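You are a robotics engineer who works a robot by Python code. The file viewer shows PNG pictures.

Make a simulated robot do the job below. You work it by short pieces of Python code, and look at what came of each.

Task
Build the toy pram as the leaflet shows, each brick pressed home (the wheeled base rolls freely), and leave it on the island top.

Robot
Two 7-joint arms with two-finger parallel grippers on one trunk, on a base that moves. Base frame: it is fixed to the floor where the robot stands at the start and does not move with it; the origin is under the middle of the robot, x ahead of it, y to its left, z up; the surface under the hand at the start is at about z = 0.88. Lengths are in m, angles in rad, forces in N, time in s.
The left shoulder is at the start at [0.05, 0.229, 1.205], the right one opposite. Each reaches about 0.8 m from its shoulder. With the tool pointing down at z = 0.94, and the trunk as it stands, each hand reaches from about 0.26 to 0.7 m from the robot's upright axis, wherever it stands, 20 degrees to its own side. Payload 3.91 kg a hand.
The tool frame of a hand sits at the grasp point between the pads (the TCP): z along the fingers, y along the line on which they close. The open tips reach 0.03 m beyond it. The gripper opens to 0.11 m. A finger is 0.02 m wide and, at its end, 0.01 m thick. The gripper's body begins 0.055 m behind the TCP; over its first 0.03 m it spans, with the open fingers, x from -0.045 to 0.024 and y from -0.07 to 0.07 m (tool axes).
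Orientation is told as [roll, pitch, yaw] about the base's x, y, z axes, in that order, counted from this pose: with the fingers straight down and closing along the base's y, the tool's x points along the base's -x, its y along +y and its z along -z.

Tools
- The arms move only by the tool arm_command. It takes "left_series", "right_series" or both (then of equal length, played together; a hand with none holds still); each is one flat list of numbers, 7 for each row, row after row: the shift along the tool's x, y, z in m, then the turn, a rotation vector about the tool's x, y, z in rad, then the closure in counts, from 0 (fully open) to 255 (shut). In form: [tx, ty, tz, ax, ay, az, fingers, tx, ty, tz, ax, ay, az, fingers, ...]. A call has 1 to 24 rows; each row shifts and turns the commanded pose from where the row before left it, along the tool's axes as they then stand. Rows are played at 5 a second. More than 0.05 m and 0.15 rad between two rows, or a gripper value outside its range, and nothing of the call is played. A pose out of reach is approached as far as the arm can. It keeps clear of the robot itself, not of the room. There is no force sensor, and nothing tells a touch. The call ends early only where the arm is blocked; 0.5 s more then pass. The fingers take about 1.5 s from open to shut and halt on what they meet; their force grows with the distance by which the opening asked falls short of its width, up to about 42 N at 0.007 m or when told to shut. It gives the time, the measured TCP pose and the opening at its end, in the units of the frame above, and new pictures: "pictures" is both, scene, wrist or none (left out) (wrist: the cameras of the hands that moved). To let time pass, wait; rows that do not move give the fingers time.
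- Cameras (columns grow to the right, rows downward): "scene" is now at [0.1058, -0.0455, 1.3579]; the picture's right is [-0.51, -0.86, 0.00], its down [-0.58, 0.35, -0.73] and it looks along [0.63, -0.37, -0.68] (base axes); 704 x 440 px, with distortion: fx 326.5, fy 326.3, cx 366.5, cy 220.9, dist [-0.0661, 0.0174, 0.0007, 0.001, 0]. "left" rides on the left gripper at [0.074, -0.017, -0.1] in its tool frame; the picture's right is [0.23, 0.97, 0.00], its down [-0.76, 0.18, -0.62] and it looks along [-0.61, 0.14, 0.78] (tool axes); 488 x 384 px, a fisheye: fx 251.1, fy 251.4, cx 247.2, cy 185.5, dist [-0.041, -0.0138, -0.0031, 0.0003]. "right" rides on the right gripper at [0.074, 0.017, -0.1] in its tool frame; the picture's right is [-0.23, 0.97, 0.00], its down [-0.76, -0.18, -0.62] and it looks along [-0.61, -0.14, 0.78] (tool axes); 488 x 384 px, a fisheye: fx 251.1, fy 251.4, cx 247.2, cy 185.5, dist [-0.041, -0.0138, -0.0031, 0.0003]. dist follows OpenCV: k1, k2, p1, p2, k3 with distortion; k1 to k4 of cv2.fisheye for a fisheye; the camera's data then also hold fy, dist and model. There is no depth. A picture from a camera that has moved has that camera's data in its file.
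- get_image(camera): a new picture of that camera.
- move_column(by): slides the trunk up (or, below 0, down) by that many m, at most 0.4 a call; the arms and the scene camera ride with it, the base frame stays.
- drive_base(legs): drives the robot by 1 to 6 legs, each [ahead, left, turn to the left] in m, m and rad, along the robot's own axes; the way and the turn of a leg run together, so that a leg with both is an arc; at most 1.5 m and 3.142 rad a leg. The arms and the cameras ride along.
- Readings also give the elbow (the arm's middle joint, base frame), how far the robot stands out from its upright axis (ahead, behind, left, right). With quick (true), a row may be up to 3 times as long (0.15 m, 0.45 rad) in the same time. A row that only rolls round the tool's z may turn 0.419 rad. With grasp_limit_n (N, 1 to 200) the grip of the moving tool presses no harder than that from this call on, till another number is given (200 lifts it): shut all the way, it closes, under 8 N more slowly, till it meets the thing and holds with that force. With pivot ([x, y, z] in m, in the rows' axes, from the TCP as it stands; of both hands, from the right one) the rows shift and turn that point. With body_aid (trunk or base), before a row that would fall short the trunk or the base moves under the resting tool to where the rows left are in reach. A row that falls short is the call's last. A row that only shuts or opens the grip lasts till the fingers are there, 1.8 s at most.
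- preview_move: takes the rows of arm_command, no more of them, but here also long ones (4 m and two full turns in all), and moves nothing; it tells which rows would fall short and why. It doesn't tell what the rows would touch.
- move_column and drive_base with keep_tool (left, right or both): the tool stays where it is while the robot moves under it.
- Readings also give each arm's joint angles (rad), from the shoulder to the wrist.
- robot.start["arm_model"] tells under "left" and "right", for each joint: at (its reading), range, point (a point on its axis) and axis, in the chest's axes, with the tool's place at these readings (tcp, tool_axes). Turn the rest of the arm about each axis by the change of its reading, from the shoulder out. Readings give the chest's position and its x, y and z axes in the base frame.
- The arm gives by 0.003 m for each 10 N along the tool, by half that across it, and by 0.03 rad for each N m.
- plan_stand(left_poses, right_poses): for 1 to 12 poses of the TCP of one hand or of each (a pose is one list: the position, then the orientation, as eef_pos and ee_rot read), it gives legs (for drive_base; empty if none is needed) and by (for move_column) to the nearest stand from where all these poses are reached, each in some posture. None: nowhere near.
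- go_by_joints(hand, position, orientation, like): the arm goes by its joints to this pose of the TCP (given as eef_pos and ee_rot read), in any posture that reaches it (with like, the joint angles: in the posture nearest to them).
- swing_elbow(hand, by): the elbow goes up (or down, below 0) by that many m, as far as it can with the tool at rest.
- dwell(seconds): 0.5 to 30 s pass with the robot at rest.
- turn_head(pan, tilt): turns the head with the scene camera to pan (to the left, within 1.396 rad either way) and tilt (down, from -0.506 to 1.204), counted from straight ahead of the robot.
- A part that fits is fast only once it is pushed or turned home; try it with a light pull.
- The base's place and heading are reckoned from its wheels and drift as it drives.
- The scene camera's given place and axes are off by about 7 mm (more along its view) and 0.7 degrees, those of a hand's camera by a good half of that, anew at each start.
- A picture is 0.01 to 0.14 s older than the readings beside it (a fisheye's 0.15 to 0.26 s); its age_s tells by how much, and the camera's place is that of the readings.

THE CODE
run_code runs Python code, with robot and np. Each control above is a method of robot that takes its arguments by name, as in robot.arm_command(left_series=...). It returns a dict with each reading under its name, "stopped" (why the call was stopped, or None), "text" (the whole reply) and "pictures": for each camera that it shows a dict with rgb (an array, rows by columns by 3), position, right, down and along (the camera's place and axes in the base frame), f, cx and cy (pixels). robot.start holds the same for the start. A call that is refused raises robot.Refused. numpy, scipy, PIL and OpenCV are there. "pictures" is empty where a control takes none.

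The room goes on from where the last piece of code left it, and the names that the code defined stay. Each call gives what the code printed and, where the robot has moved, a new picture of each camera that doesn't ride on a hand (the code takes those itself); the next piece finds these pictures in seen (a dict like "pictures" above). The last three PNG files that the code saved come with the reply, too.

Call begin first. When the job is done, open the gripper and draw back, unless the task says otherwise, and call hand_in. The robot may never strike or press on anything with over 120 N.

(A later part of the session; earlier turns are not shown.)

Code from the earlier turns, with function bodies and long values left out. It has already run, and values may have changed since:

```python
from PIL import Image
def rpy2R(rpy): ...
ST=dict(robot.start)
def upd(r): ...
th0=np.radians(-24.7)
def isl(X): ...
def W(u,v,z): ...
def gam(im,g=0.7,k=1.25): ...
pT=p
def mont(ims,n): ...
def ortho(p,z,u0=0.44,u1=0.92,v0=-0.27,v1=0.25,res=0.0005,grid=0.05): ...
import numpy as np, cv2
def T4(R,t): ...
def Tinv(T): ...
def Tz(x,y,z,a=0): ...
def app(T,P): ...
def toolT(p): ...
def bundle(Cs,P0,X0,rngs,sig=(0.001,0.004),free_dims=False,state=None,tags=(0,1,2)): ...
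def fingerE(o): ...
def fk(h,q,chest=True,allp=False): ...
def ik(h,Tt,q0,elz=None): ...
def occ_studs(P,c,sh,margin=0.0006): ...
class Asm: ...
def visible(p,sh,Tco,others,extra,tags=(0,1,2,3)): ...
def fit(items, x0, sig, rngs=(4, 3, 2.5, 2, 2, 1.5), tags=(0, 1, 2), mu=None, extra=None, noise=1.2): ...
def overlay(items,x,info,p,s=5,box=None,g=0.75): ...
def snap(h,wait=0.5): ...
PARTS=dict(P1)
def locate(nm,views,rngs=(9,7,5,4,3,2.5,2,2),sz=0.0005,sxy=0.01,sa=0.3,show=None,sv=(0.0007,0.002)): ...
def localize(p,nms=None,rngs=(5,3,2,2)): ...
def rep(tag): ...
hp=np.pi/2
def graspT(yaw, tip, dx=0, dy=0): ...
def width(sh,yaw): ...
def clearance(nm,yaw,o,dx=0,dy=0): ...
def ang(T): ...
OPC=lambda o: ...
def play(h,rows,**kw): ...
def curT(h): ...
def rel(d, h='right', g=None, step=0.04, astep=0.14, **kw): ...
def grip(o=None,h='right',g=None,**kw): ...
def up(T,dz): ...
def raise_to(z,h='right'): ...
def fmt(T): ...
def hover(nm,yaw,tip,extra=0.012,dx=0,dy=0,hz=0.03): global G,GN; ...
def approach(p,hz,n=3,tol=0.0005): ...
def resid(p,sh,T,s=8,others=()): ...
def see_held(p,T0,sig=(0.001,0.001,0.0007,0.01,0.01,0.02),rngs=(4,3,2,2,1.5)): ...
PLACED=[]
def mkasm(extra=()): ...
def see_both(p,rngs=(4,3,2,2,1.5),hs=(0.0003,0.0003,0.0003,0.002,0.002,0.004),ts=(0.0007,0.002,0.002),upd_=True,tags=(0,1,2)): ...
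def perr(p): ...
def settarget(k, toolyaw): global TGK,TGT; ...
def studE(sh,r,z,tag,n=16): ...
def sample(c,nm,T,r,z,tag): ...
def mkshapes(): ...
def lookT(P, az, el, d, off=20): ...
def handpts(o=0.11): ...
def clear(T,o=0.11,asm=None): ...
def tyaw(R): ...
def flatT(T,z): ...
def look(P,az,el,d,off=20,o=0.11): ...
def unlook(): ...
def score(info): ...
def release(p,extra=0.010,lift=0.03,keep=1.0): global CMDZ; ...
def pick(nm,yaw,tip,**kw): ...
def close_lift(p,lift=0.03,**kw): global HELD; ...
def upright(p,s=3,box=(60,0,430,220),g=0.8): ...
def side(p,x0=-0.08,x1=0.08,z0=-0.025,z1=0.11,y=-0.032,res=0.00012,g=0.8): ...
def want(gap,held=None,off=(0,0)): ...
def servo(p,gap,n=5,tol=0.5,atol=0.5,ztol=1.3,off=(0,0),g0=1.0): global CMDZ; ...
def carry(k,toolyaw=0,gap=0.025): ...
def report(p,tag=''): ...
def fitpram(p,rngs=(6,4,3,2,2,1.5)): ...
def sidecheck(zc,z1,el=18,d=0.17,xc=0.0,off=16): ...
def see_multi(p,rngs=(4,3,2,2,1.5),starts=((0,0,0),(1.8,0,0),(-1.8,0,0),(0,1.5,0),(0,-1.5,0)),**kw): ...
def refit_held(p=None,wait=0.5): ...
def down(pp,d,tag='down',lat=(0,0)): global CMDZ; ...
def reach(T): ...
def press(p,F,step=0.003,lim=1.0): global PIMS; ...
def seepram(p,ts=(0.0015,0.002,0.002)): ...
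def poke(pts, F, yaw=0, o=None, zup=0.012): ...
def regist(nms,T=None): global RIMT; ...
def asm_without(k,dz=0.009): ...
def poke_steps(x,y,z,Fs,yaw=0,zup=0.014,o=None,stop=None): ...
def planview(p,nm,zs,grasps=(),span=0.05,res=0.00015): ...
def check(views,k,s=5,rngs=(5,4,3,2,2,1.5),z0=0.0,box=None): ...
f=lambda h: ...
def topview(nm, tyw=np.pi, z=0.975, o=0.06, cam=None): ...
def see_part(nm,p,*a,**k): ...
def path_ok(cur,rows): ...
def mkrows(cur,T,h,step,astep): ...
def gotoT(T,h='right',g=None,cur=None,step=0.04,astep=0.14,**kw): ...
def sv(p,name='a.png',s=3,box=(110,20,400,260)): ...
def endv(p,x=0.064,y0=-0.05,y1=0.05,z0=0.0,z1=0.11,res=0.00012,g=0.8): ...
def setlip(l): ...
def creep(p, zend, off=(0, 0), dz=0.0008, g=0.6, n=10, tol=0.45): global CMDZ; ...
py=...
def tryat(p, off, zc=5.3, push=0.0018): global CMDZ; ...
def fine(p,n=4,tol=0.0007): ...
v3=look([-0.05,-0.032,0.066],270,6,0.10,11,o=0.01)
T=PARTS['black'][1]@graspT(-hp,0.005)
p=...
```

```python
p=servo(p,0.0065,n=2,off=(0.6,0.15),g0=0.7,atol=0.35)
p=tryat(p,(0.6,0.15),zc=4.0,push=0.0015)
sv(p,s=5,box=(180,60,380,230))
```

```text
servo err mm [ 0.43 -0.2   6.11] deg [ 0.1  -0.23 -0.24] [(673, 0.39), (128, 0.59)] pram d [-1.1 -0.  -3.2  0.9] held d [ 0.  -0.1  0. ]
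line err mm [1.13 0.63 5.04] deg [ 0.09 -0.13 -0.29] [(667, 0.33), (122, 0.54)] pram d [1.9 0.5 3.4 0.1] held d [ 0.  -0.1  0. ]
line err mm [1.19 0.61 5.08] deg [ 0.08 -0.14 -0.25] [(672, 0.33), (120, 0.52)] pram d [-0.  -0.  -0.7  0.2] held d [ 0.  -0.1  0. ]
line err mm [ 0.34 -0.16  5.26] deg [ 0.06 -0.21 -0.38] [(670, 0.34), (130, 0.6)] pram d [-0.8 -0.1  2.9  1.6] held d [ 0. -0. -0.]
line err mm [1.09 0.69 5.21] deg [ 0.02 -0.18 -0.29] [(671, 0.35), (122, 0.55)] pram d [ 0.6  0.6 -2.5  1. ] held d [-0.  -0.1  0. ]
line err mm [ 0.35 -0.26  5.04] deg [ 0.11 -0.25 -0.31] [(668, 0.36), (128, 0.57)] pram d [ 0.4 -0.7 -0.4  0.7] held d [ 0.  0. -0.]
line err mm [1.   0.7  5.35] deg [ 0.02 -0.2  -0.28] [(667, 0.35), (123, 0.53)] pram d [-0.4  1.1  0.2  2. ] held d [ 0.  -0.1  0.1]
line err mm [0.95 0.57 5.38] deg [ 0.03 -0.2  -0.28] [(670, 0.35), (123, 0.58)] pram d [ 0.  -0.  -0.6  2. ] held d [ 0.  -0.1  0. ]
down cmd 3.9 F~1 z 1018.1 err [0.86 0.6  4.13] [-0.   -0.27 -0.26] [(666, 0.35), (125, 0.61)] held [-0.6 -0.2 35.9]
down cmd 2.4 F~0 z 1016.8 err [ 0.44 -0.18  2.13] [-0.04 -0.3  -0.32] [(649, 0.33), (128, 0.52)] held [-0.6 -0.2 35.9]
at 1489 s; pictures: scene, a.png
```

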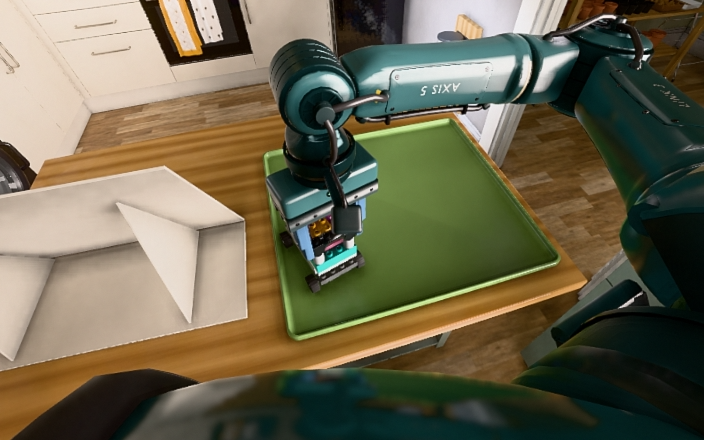

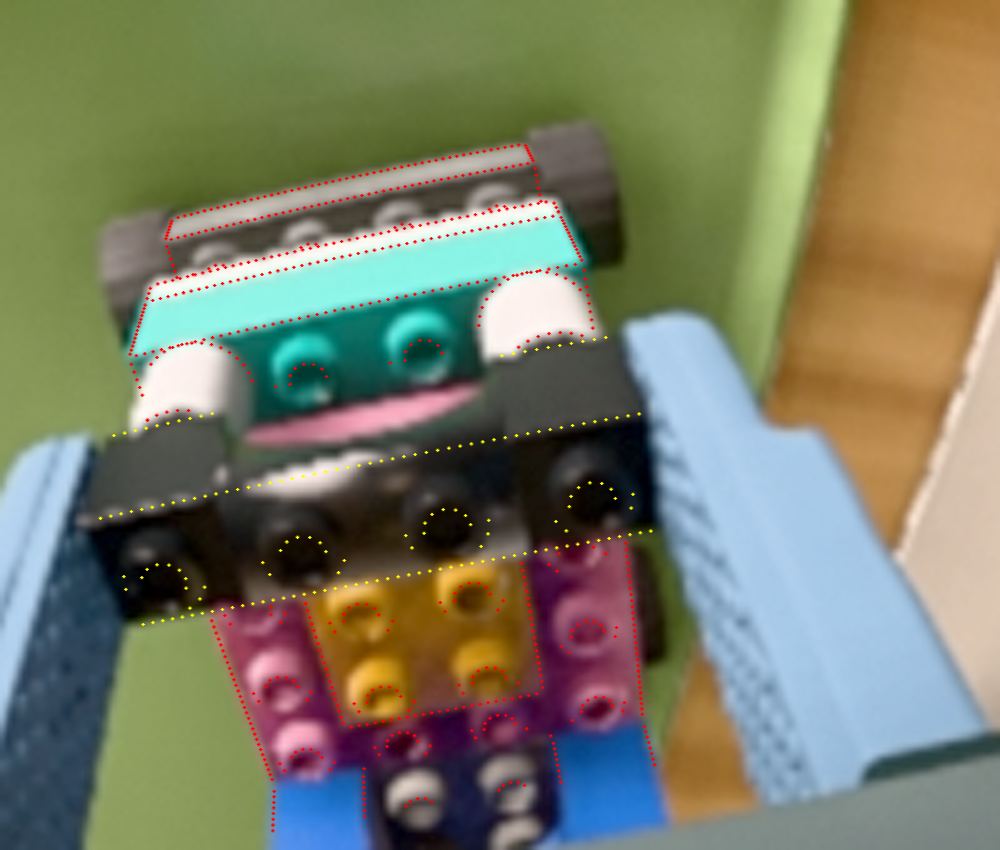

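```python
for d in (0.0015,0.0015,0.0015):
    p=down(p,d); e=perr(p)
    if np.abs(e[3:]).max()>1.6 or p['bad']: print('off line'); break
sv(p,s=5,box=(160,60,380,230))
```

```text
down cmd 0.9 F~3 z 1016.3 err [ 0.6  -0.25  1.66] [-0.06 -0.33 -0.36] [(640, 0.33), (133, 0.49)] held [-0.6 -0.2 35.8]
down cmd -0.6 F~4 z 1014.9 err [ 0.68 -0.26  0.54] [-0.07 -0.34 -0.32] [(646, 0.34), (128, 0.52)] held [-0.6 -0.2 35.8]
down cmd -2.1 F~5 z 1014.0 err [ 0.72 -0.3  -0.49] [-0.11 -0.33 -0.25] [(625, 0.33), (125, 0.45)] held [-0.6 -0.2 35.7]
at 1492 s; pictures: scene, a.png
```

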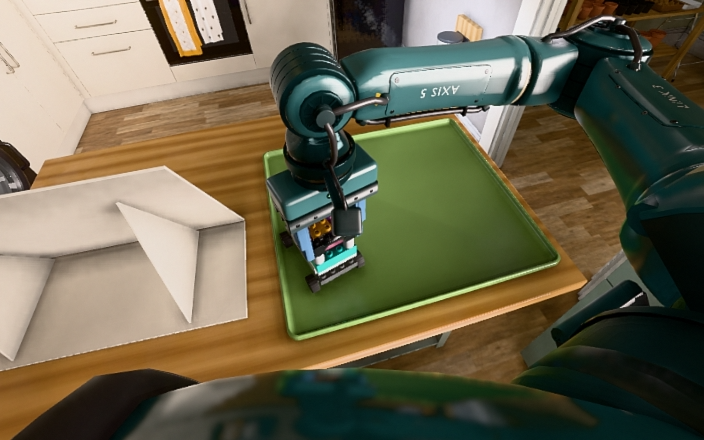

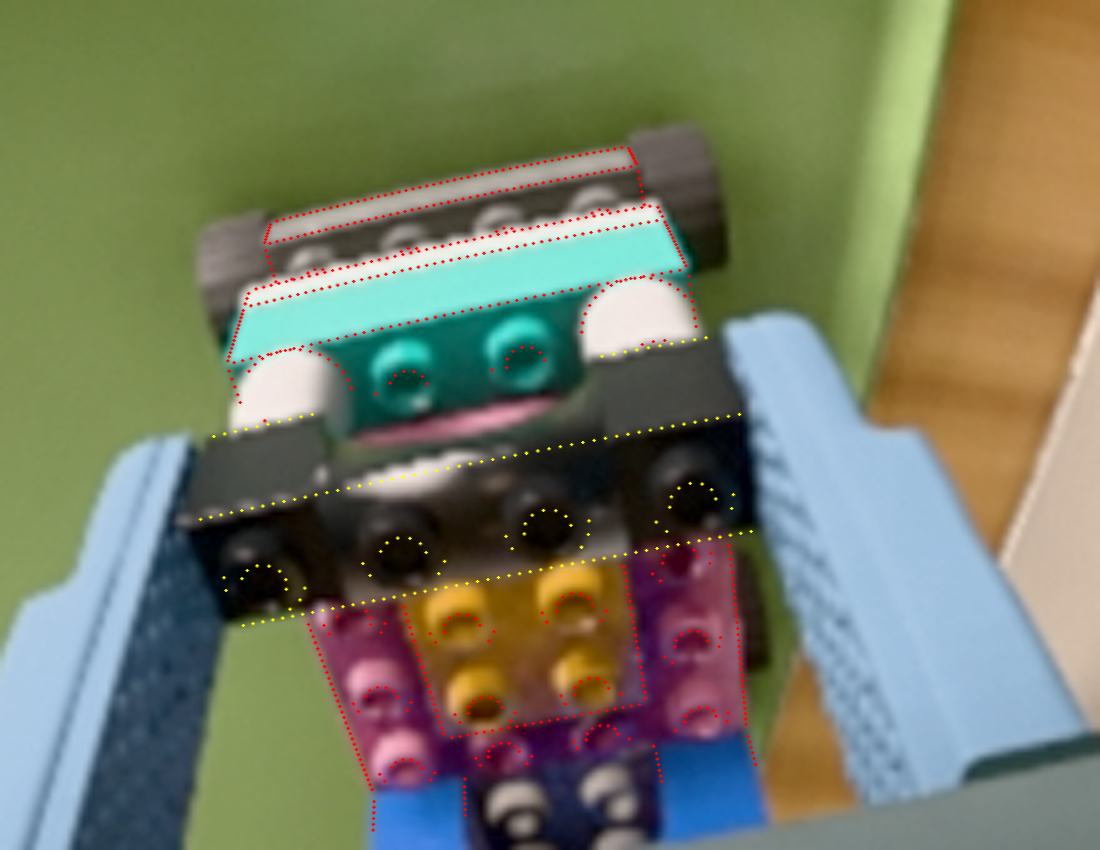

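```python
for d in (0.0015,0.0015,0.0015,0.001):
    p=down(p,d); e=perr(p)
    if np.abs(e[3:]).max()>1.6 or p['bad']: print('off line'); break
sv(p,s=5,box=(160,60,380,230))
```

```text
down cmd -3.6 F~8 z 1013.6 err [ 0.76 -0.3  -1.23] [-0.11 -0.34 -0.26] [(614, 0.35), (122, 0.46)] held [-0.6 -0.2 35.7]
down cmd -5.1 F~12 z 1013.7 err [ 0.83 -0.37 -1.48] [-0.17 -0.36 -0.22] [(613, 0.34), (130, 0.51)] held [-0.6 -0.2 35.6]
down cmd -6.6 F~17 z 1013.9 err [ 0.59 -0.37 -1.48] [-0.18 -0.06 -0.19] [(620, 0.37), (129, 0.49)] held [-0.6 -0.2 35.7]
down cmd -7.6 F~20 z 1013.9 err [ 0.7  -0.4  -1.61] [-0.19  0.08 -0.24] [(612, 0.32), (130, 0.54)] held [-0.6 -0.2 35.7]
at 1496 s; pictures: scene, a.png
```

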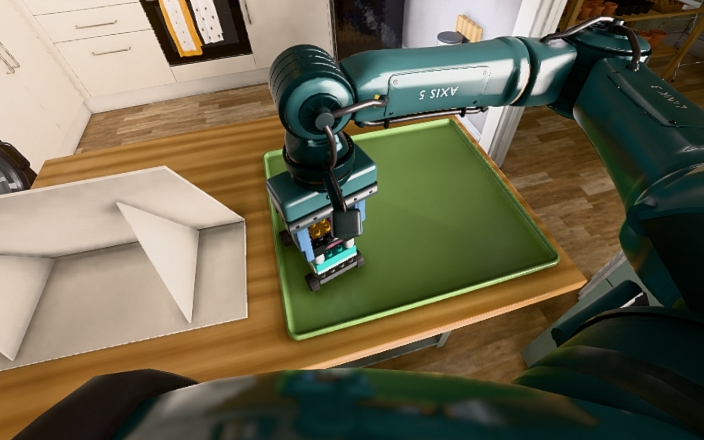

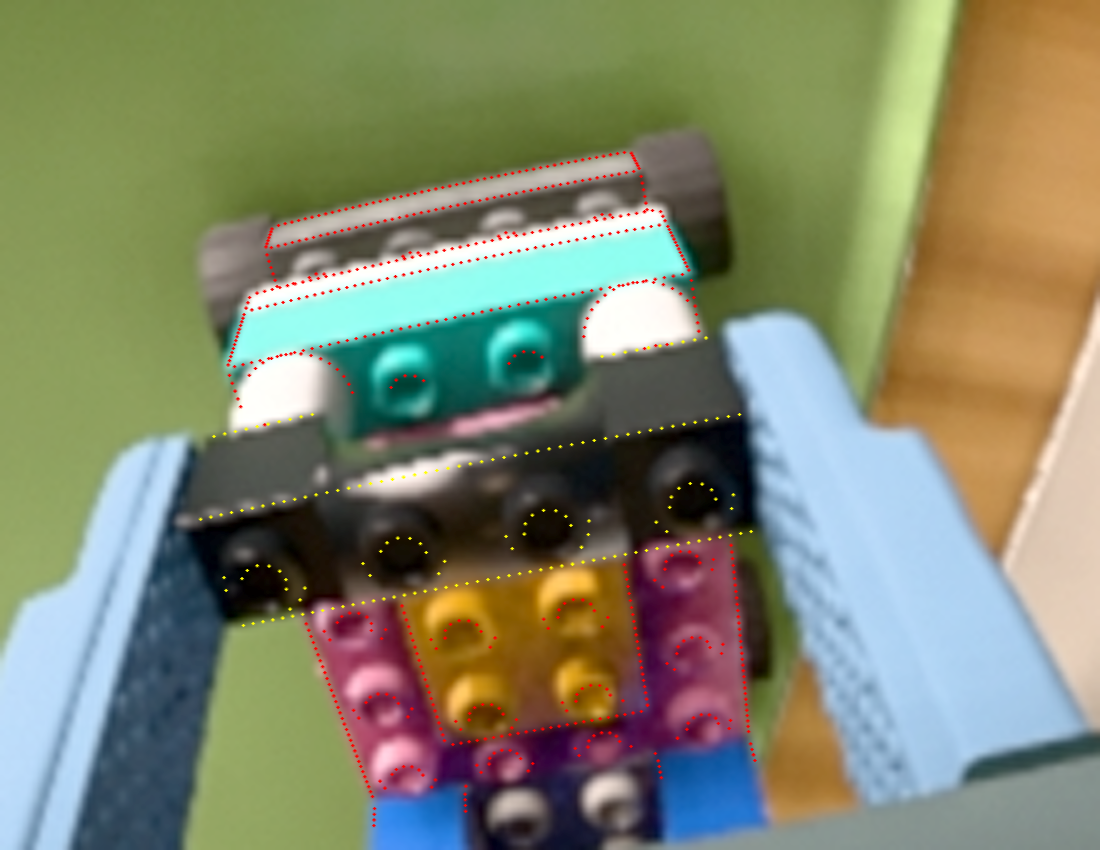

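```python
release(p,extra=0.012,lift=0.035)
PLACED.append('black'); ASM=mkasm(); HELD=None
v3=look([-0.05,-0.032,0.075],270,4,0.115,11,o=0.01)
if v3 is not None:
    fitpram(v3); unlook()
    Image.fromarray(side(v3,x0=-0.08,x1=0.0,z0=0.04,z1=0.105,y=-0.030,res=0.00007)).save('a.png')
for az,el,d in [(225,15,0.14),(215,20,0.14),(200,25,0.14),(180,30,0.14)]:
    T=lookT([-0.064,0,0.07],az,el,d,12); print(az,el,clear(T,0.11),reach(T))
```

```text
look 270 4 (14, 47, 135) [0.937, 1.25, -1.264, 1.986, -0.485, 0.904, 1.529] elbow z 1.1451
pram [0.6084 0.1545 0.9026] 16.7 moved [-0.4  1.8 -3.4] [(970, 0.31)]
225 15 (24, 70, 93) (array([ 0.24,  1.34, -0.64,  2.5 , -2.1 ,  0.4 , -2.99]), np.float64(0.1472))
215 20 (25, 82, 81) (array([ 0.11,  1.04, -0.35,  2.5 , -2.06,  0.84, -2.99]), np.float64(0.2806))
200 25 (23, 93, 69) (array([ 1.03,  1.  , -1.12,  2.5 , -2.19,  1.29, -2.22]), np.float64(0.3919))
180 30 (24, 98, 66) (array([ 2.1 ,  0.39, -2.17,  2.5 , -2.17,  1.41, -0.97]), np.float64(0.2355))
at 1515 s; pictures: scene, a.png
```

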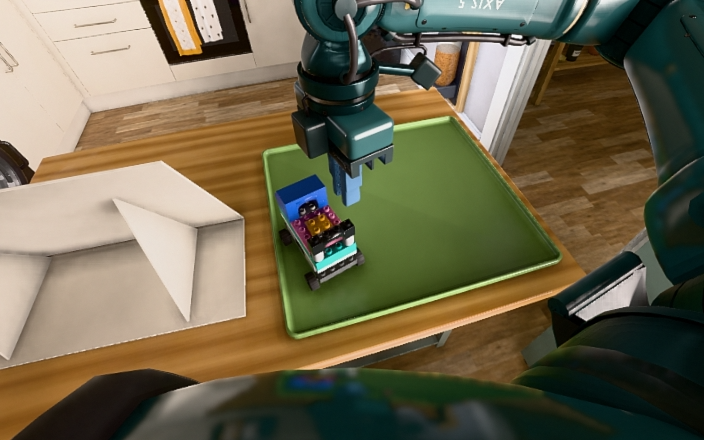

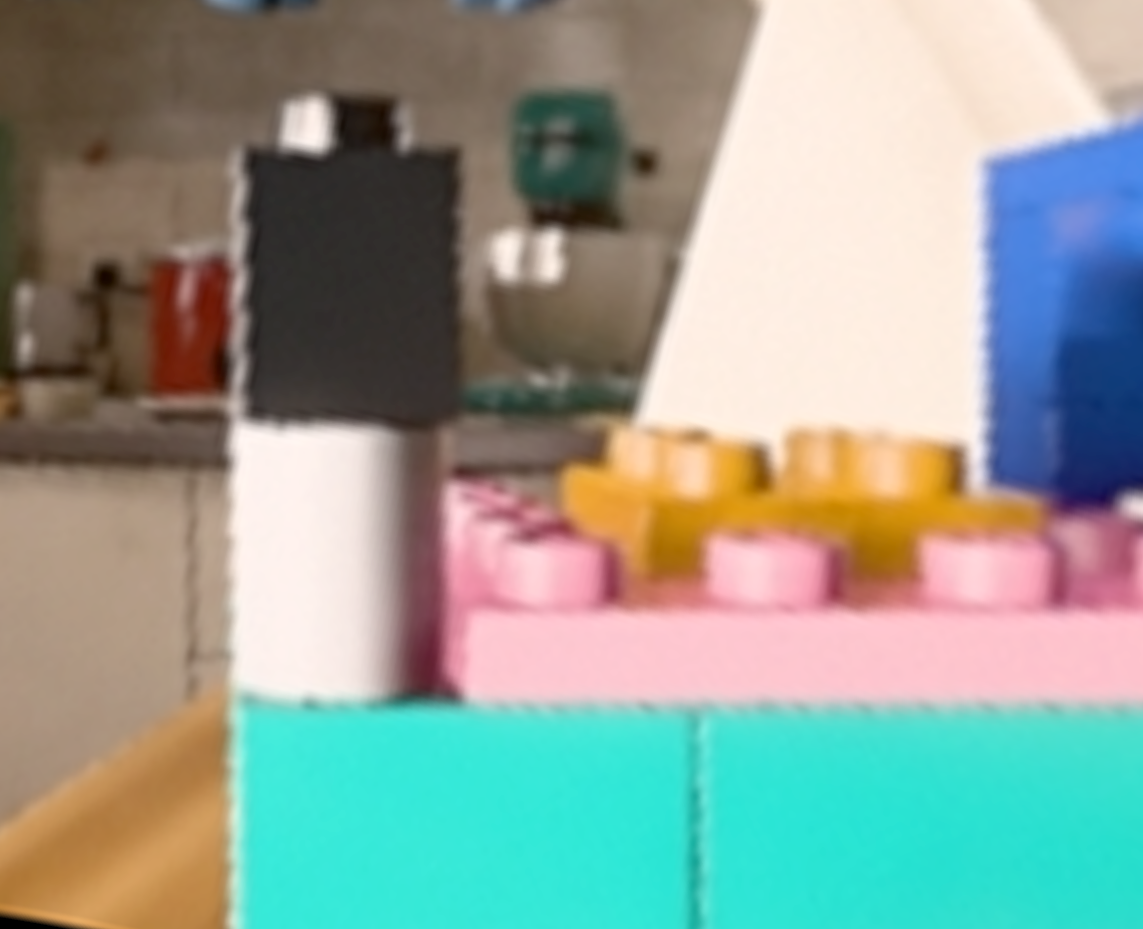

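```python
import os,glob
print(os.getcwd(),[(f,os.path.getsize(f)) for f in sorted(glob.glob('*.png'))])
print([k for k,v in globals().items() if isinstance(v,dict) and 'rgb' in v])
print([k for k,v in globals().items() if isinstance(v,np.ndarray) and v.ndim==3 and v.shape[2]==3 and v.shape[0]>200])
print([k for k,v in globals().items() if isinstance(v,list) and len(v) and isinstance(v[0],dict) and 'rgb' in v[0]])
print(robot.dwell(seconds=0.5)['text'])
```

```text
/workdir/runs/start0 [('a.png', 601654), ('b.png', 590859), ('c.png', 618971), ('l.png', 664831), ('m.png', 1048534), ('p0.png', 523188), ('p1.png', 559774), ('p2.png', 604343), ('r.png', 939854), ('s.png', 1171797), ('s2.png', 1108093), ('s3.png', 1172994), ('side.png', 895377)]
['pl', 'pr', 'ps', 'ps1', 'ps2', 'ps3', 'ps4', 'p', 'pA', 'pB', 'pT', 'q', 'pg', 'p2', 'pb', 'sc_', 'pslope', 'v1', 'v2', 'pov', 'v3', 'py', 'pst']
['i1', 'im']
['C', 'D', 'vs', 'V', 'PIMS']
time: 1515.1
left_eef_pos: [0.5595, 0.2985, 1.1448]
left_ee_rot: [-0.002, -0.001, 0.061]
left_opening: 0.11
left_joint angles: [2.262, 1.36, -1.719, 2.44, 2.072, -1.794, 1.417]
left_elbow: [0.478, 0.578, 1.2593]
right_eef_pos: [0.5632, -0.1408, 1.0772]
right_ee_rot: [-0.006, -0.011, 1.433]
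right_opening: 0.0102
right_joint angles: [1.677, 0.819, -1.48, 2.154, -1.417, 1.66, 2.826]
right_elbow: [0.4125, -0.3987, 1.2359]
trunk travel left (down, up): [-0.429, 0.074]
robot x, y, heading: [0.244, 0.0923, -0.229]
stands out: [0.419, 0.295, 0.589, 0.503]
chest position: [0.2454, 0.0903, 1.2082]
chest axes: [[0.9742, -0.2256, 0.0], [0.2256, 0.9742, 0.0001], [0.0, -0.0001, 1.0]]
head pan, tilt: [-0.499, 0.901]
at 1515 s; pictures: scene
```

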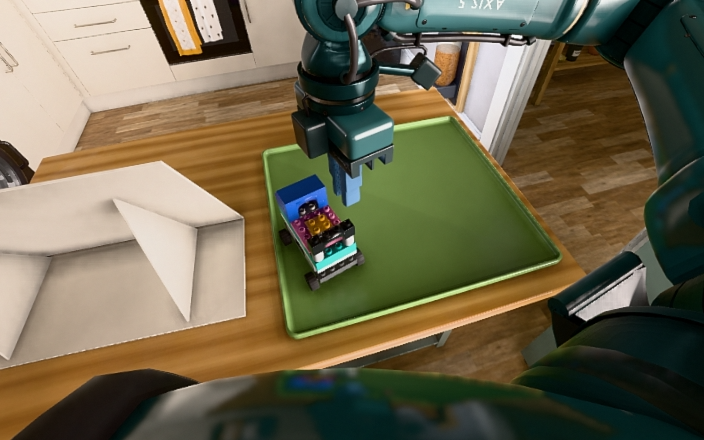

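```python
L=[]
for k in ['pl','pr','ps','ps1','ps2','ps3','ps4','pA','pB','pT','pg','p2','pb']: L.append((k,globals()[k]))
for k in ['C','D','vs','V']:
    for i,q in enumerate(globals()[k]): L.append((k+str(i),q))
th=[]
for k,q in L:
    t=cv2.resize(q['rgb'],(240,180)).copy(); cv2.putText(t,k,(4,18),0,0.7,(255,0,0),2); th.append(t)
while len(th)%6: th.append(np.zeros_like(th[0]))
Image.fromarray(np.vstack([np.hstack(th[i:i+6]) for i in range(0,len(th),6)])).save('a.png')
```

```text
at 1515 s; pictures: a.png
```

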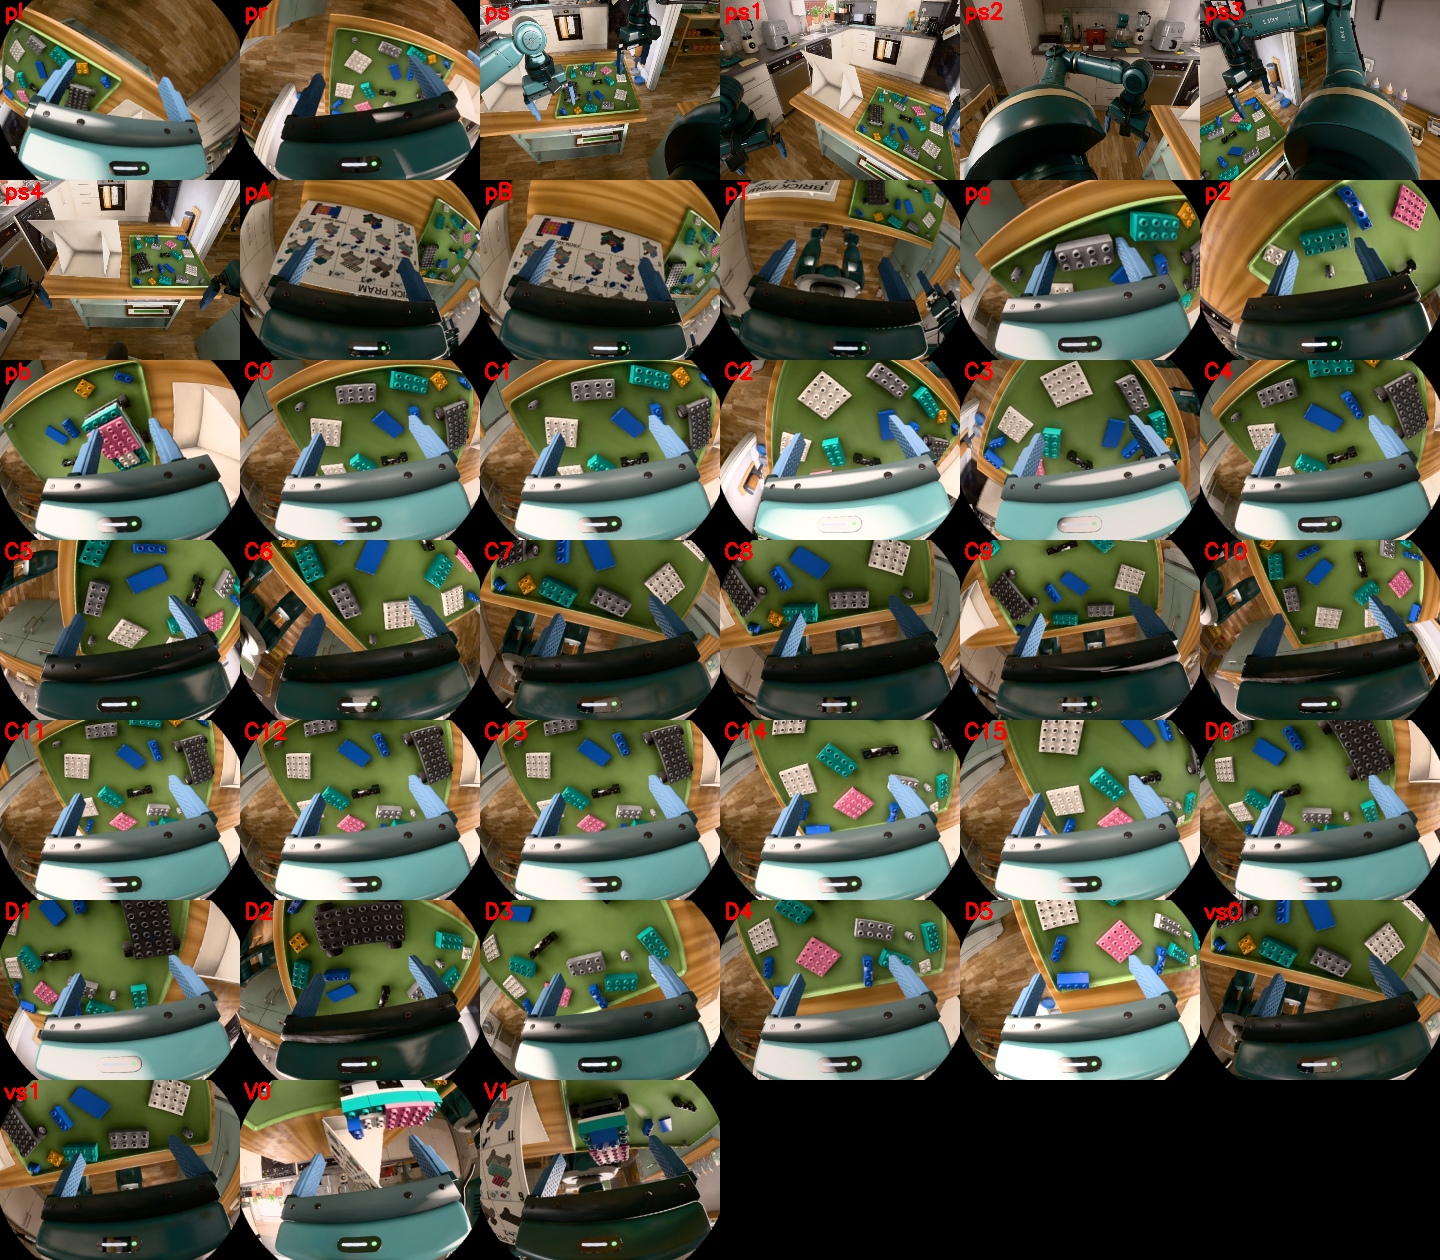

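View /workdir/runs/start0/p0.png

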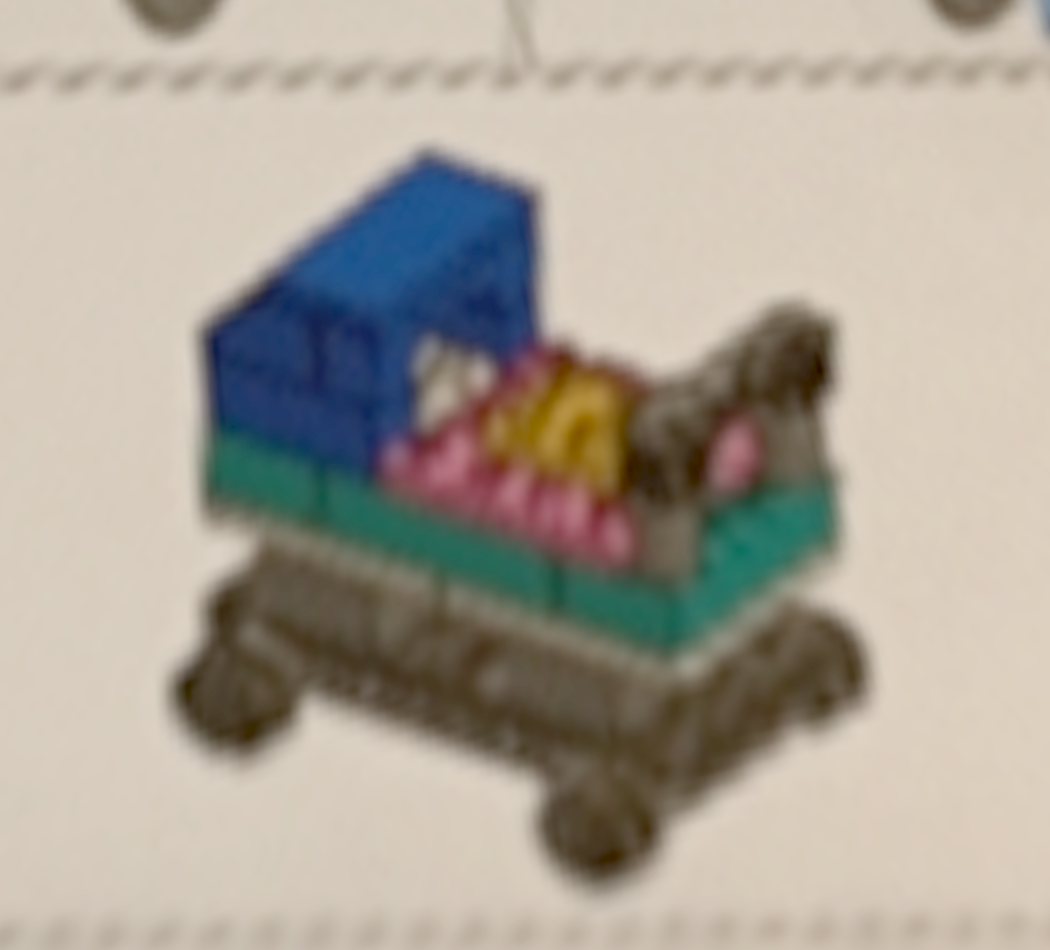

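View /workdir/runs/start0/p1.png

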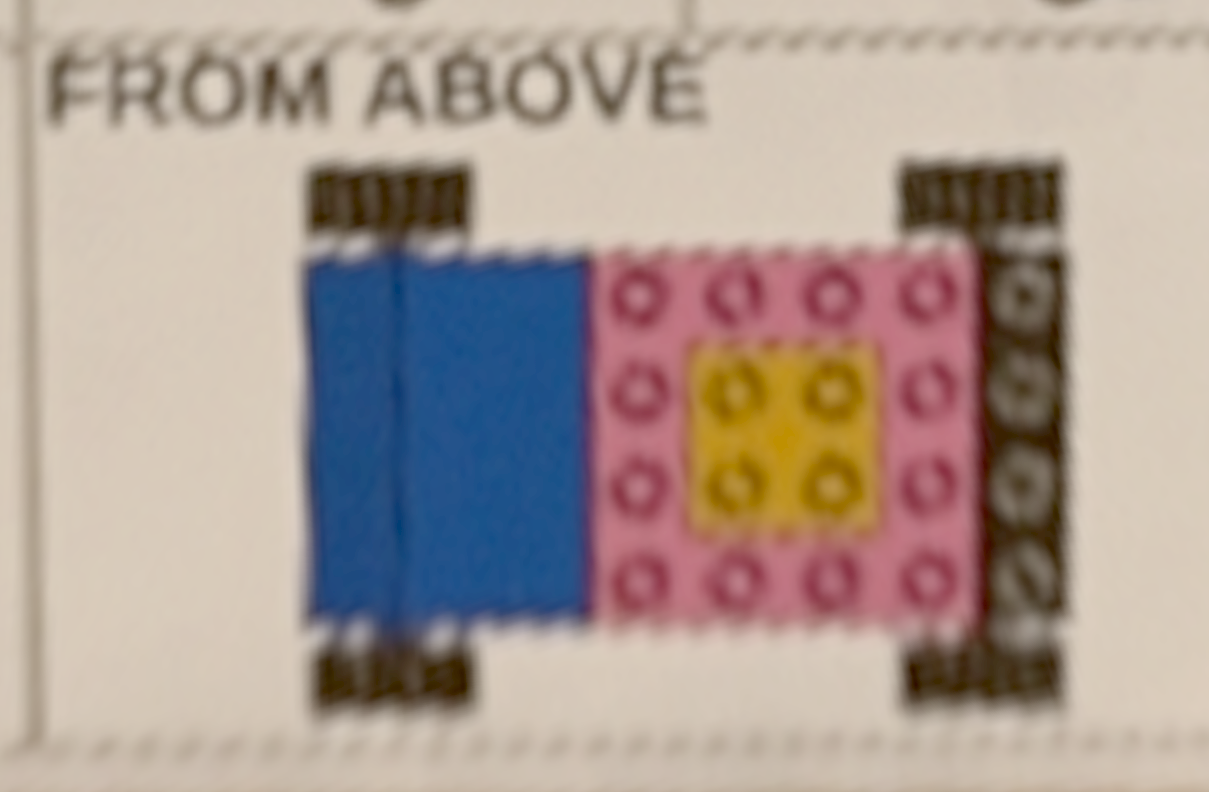

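View /workdir/runs/start0/p2.png

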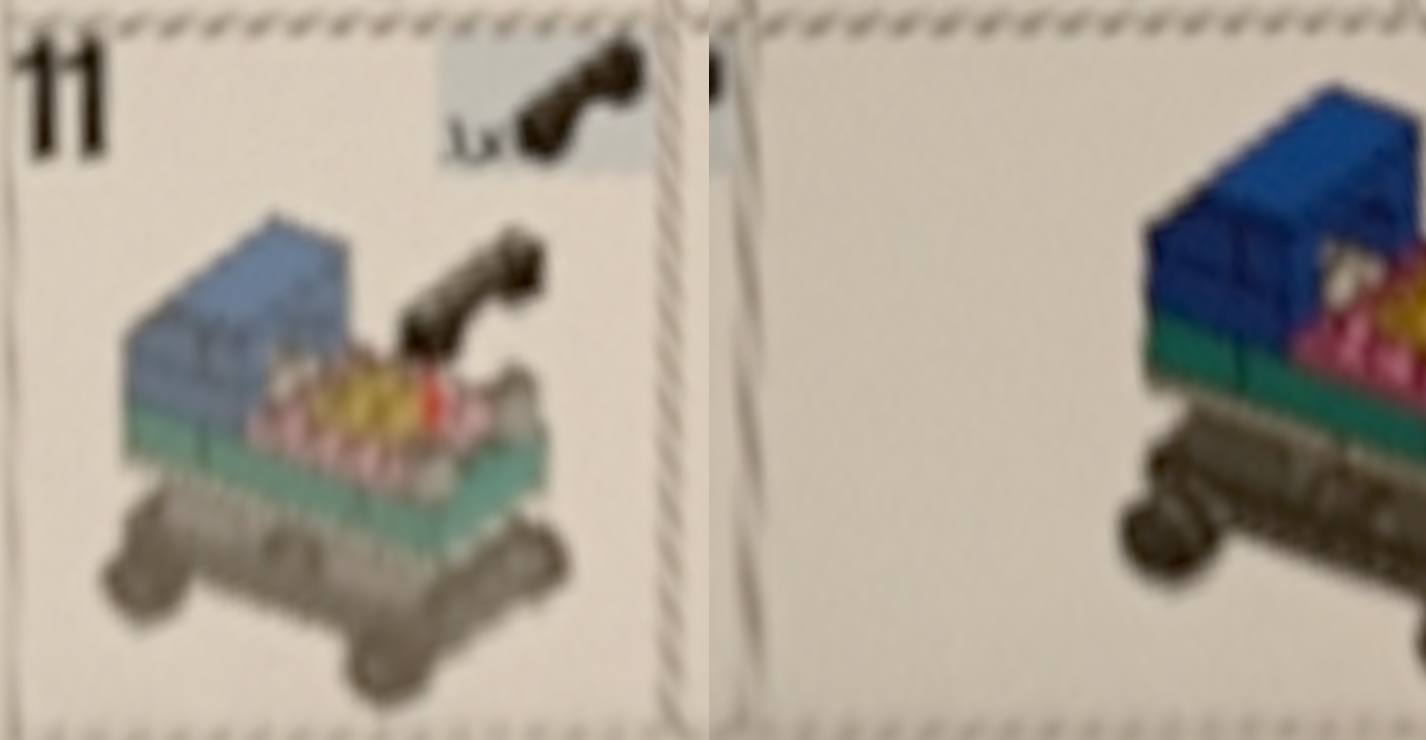

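```python
rb=[v for k,v in ST.items() if k.startswith('robot x')][0]; print(rb)
B0=Tz(rb[0],rb[1],0,rb[2])
def PT(u,v,a,z): c=W(u,v,z); return Tz(c[0],c[1],c[2],th0+np.radians(a))
GP=lambda y:graspT(y,0.025,0,0)
fin=PT(0.85,0.315,190,0.8996)
for leg in [(0.05,0,0.2),(0.05,0,0.3),(0.04,0,0.4),(0.05,0.03,0.3)]:
    B1=B0@Tz(leg[0],leg[1],0,0)@Tz(0,0,0,leg[2]); M=B0@Tinv(B1)
    print(leg,'centre',isl(B1[:3,3])[0,:2].round(3),'shoulder',isl(app(B1,np.array([0.05,-0.229,0])))[0,:2].round(3))
    for nm,T in [('pick0',PARTS['base'][1]@GP(0)),('pick0 up',up(PARTS['base'][1]@GP(0),0.12)),('pickpi',PARTS['base'][1]@GP(np.pi)),('fin0',fin@GP(0)),('fin0 up',up(fin@GP(0),0.12)),('finpi',fin@GP(np.pi))]:
        q,e=reach(M@T); print('   ',nm,q,e)
```

```text
[0.244, 0.0923, -0.229]
(0.05, 0, 0.2) centre [0.232 0.196] shoulder [0.368 0.005]
    pick0 [ 1.32  0.96 -1.53  2.29 -1.79  1.54 -1.7 ] 0.0
    pick0 up [ 1.59  0.95 -1.36  2.29 -1.41  1.73 -1.67] 0.0
    pickpi [ 1.32  0.96 -1.53  2.29 -1.79  1.54  1.45] 0.0
    fin0 [ 1.43  0.23 -1.5   0.82 -1.7   1.51  0.82] 0.0
    fin0 up [ 1.62  0.23 -1.44  0.83 -1.63  1.71  0.82] 0.0
    finpi [ 1.43  0.23 -1.5   0.82 -1.7   1.51 -2.32] 0.0
(0.05, 0, 0.3) centre [0.232 0.196] shoulder [0.386 0.019]
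    pick0 [ 1.31  1.1  -1.54  2.38 -1.8   1.52 -1.65] 0.0
    pick0 up [ 1.58  1.09 -1.34  2.38 -1.39  1.74 -1.63] 0.0
    pickpi [ 1.31  1.1  -1.54  2.38 -1.8   1.52  1.49] 0.0
    fin0 [ 1.42  0.43 -1.49  1.02 -1.7   1.51  0.91] 0.0
    fin0 up [ 1.61  0.43 -1.43  1.03 -1.62  1.72  0.92] 0.0
    finpi [ 1.42  0.43 -1.49  1.02 -1.7   1.51 -2.23] 0.0
(0.04, 0, 0.4) centre [0.222 0.194] shoulder [0.393 0.033]
    pick0 [ 1.31  1.26 -1.55  2.42 -1.8   1.48 -1.65] 0.0
    pick0 up [ 1.58  1.25 -1.32  2.42 -1.37  1.74 -1.64] 0.0
    pickpi [ 1.31  1.26 -1.55  2.42 -1.8   1.48  1.49] 0.0
    fin0 [ 1.41  0.6  -1.49  1.12 -1.69  1.51  0.95] 0.0
    fin0 up [ 1.6   0.6  -1.42  1.12 -1.62  1.73  0.96] 0.0
    finpi [ 1.41  0.6  -1.49  1.12 -1.69  1.51 -2.19] 0.0
(0.05, 0.03, 0.3) centre [0.226 0.225] shoulder [0.38  0.049]
    pick0 [ 1.31  1.23 -1.55  2.41 -1.79  1.49 -1.74] 0.0
    pick0 up [ 1.58  1.22 -1.32  2.41 -1.38  1.74 -1.73] 0.0
    pickpi [ 1.31  1.23 -1.55  2.41 -1.79  1.49  1.4 ] 0.0
    fin0 [ 1.41  0.52 -1.49  1.09 -1.69  1.51  0.9 ] 0.0
    fin0 up [ 1.6   0.52 -1.43  1.1  -1.62  1.73  0.91] 0.0
    finpi [ 1.41  0.52 -1.49  1.09 -1.69  1.51 -2.24] 0.0
at 1515 s; pictures: none, as the robot has not moved
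```

```python
ims=[gam(ortho(py,z,0.05,0.55,-0.15,0.45,0.001,grid=0.05),0.6,1.0) for z in (0.88,0.75)]
im=mont(ims,2); (Image.fromarray(im) if isinstance(im,np.ndarray) else im).save('a.png')
Image.fromarray(gam(pT['rgb'],0.6,1.0)).resize((976,768),Image.BICUBIC).save('b.png')
```

```text
at 1515 s; pictures: a.png, b.png
```

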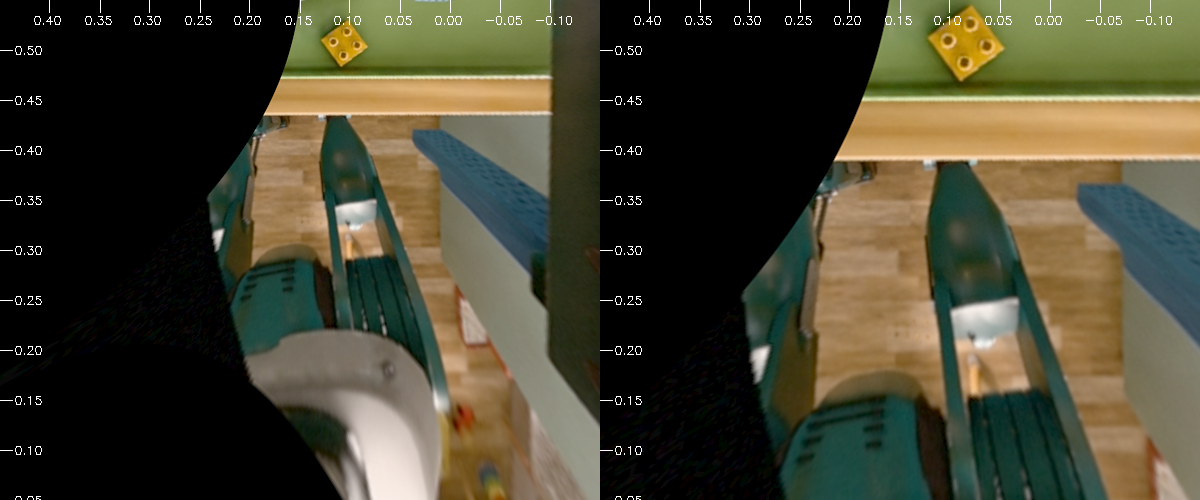

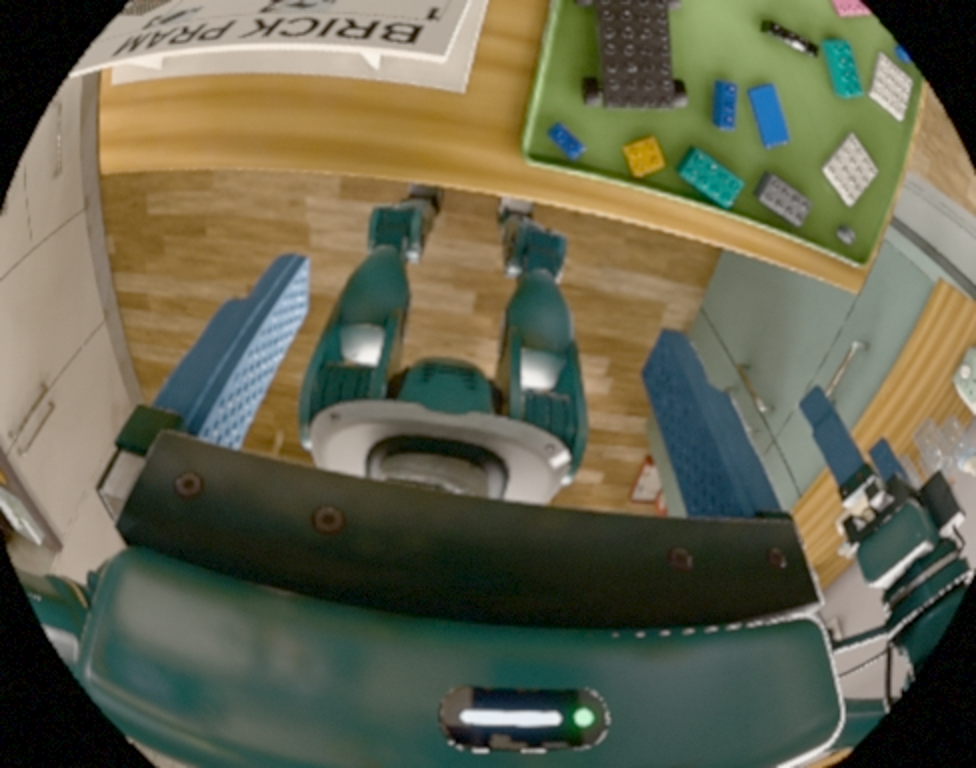

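```python
raise_to(1.09)
r=gotoT(T4(rpy2R([0,0,th0-np.pi]),W(0.66,-0.10,1.09)),g=OPC(0.10))
r=robot.drive_base(legs=[[0.05,0,0],[0,0,0.3]]); upd(r); print(r['stopped']); print(r['text'])
print(isl(curT('right')[:3,3]),isl(curT('left')[:3,3]))
```

```text
None
time: 1520.2
left_eef_pos: [0.5298, 0.371, 1.145]
left_ee_rot: [-0.002, -0.003, 0.364]
left_opening: 0.11
left_joint angles: [2.255, 1.365, -1.724, 2.447, 2.061, -1.787, 1.417]
left_elbow: [0.3679, 0.6138, 1.2594]
right_eef_pos: [0.7276, -0.2658, 1.0888]
right_ee_rot: [-0.003, 0.002, 3.014]
right_opening: 0.0997
right_joint angles: [1.604, 1.297, -1.388, 1.874, -1.496, 1.768, 0.787]
right_elbow: [0.4854, -0.4332, 1.2169]
trunk travel left (down, up): [-0.431, 0.072]
robot x, y, heading: [0.2926, 0.0785, 0.074]
stands out: [0.504, 0.295, 0.589, 0.585]
chest position: [0.2936, 0.0788, 1.2114]
chest axes: [[0.9973, 0.0728, -0.0001], [-0.0728, 0.9973, 0.0002], [0.0001, -0.0002, 1.0]]
head pan, tilt: [-0.499, 0.901]
[[0.7721 0.0626 1.0888]] [[0.3263 0.5584 1.145 ]]
at 1520 s; pictures: scene
```

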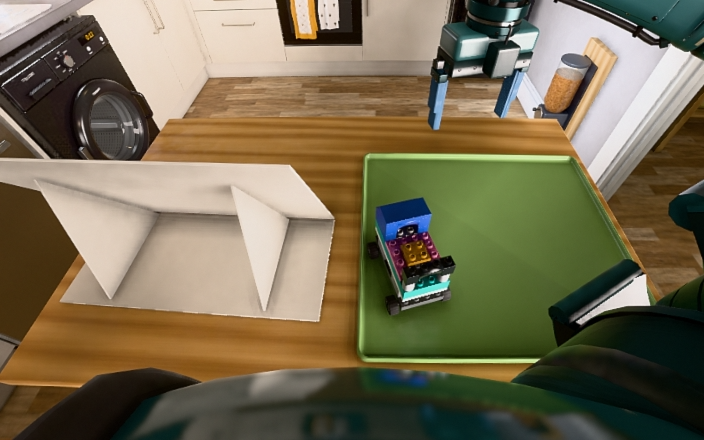

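```python
B_old=PARTS['base'][1].copy()
regist(['base'],T4(rpy2R([0,0,th0-np.pi]),W(0.68,0.10,1.09)))
print(isl(PARTS['base'][1][:3,3]),ang(PARTS['base'][1]))
p=snap('right'); fitpram(p)
gotoT(T4(rpy2R([0,0,th0+np.radians(190)]),W(0.85,0.12,1.09)))
r=gotoT(T4(rpy2R([0,0,th0+np.radians(190)]),W(0.85,0.30,1.07))); print(r['right_joint angles'],isl(np.array(r['right_elbow'])))
p=snap('right'); pdest=p
Image.fromarray(p['rgb']).resize((976,768),Image.BICUBIC).save('a.png')
Image.fromarray(gam(ortho(p,0.88,0.62,1.08,0.10,0.55,0.0005,grid=0.05),0.8,1.0)).save('b.png')
```

```text
regist [-9.3729  1.3331 -7.7628] 0.003975994187961082 [(387, 0.62)]
[[0.5987 0.1516 0.9026]] 16.945349530476477
pram [0.6054 0.1505 0.9026] 16.7 moved [ 6.2 -2.9 -3.7] [(1254, 0.66)]
[1.59, 0.485, -1.447, 1.087, -1.621, 1.7, 0.93] [[0.6991 0.044  1.2202]]
at 1525 s; pictures: scene, a.png, b.png
```

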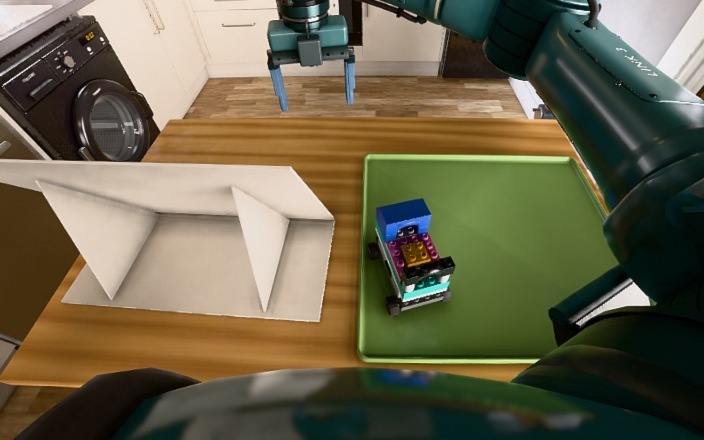

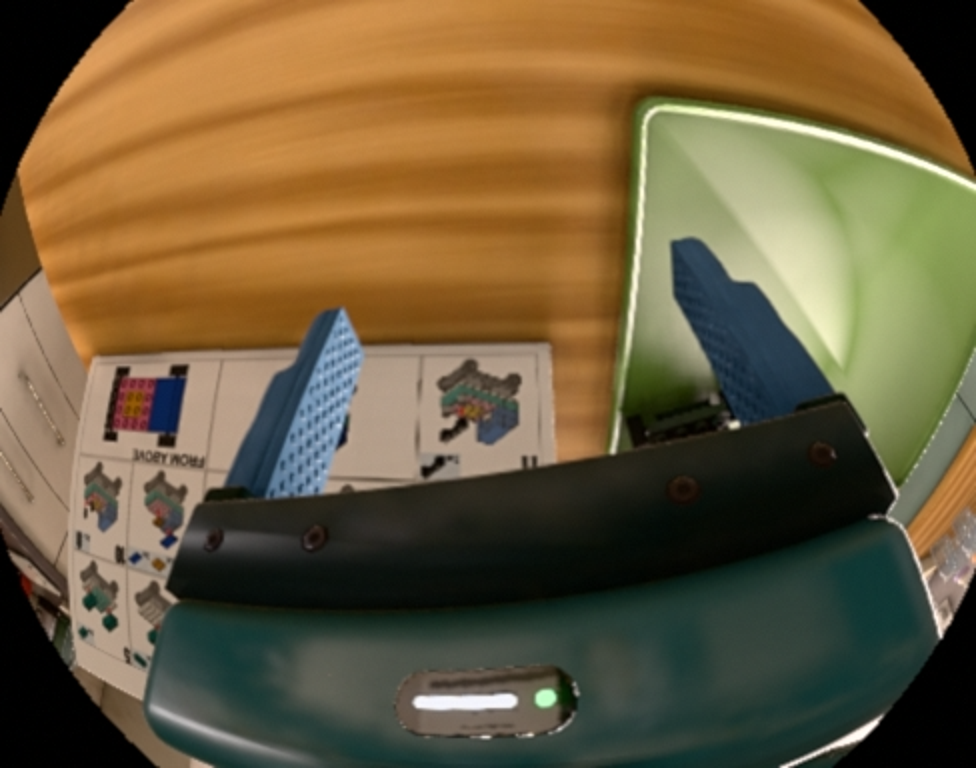

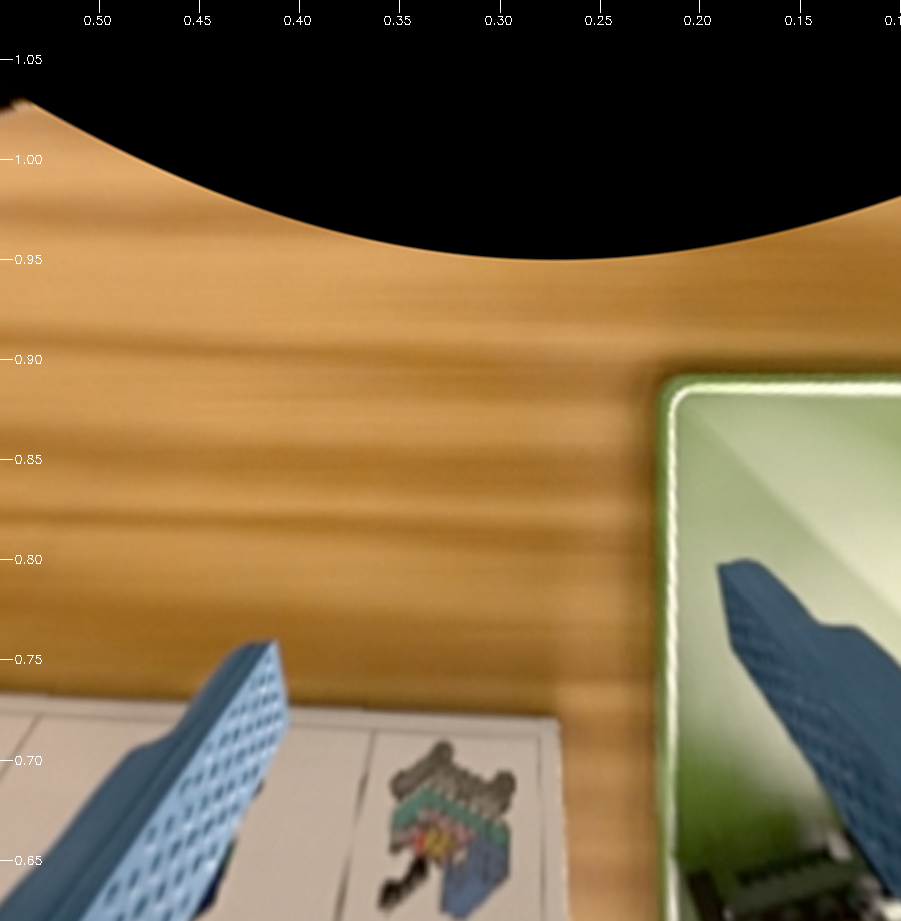

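```python
gotoT(T4(rpy2R([0,0,th0+np.radians(190)]),W(0.85,0.10,1.09)))
gotoT(T4(rpy2R([0,0,th0+np.radians(-170)]),W(0.70,0.04,1.09)))
gotoT(T4(rpy2R([0,0,th0+np.radians(-80)]),W(0.70,0.04,1.09)))
gotoT(T4(rpy2R([0,0,th0+np.radians(16)]),W(0.70,0.04,1.09)),g=OPC(0.09))
GPR=graspT(0,0.026,0,0)
T=PARTS['base'][1]@GPR; print(clear(T,0.09),[clear(up(T,h),0.09) for h in (0.02,0.05,0.09)])
r=gotoT(up(T,0.105)); p=snap('right'); fitpram(p); t=seepram(p); print(t*1000,p['info']['q'],r['right_joint angles'])
sv(p,box=(60,10,440,280))
```

```text
(6, 22, 45) [(13, 42, 45), (14, 72, 45), (18, 112, 45)]
pram [0.6083 0.1492 0.9026] 16.6 moved [ 2.3 -2.1 -3.1] [(1053, 0.43)]
[ -0.2367   1.8775 130.7783] [(1053, 0.44)] [1.48, 1.096, -1.276, 2.393, -1.445, 1.751, -1.625]
at 1536 s; pictures: scene, a.png
```

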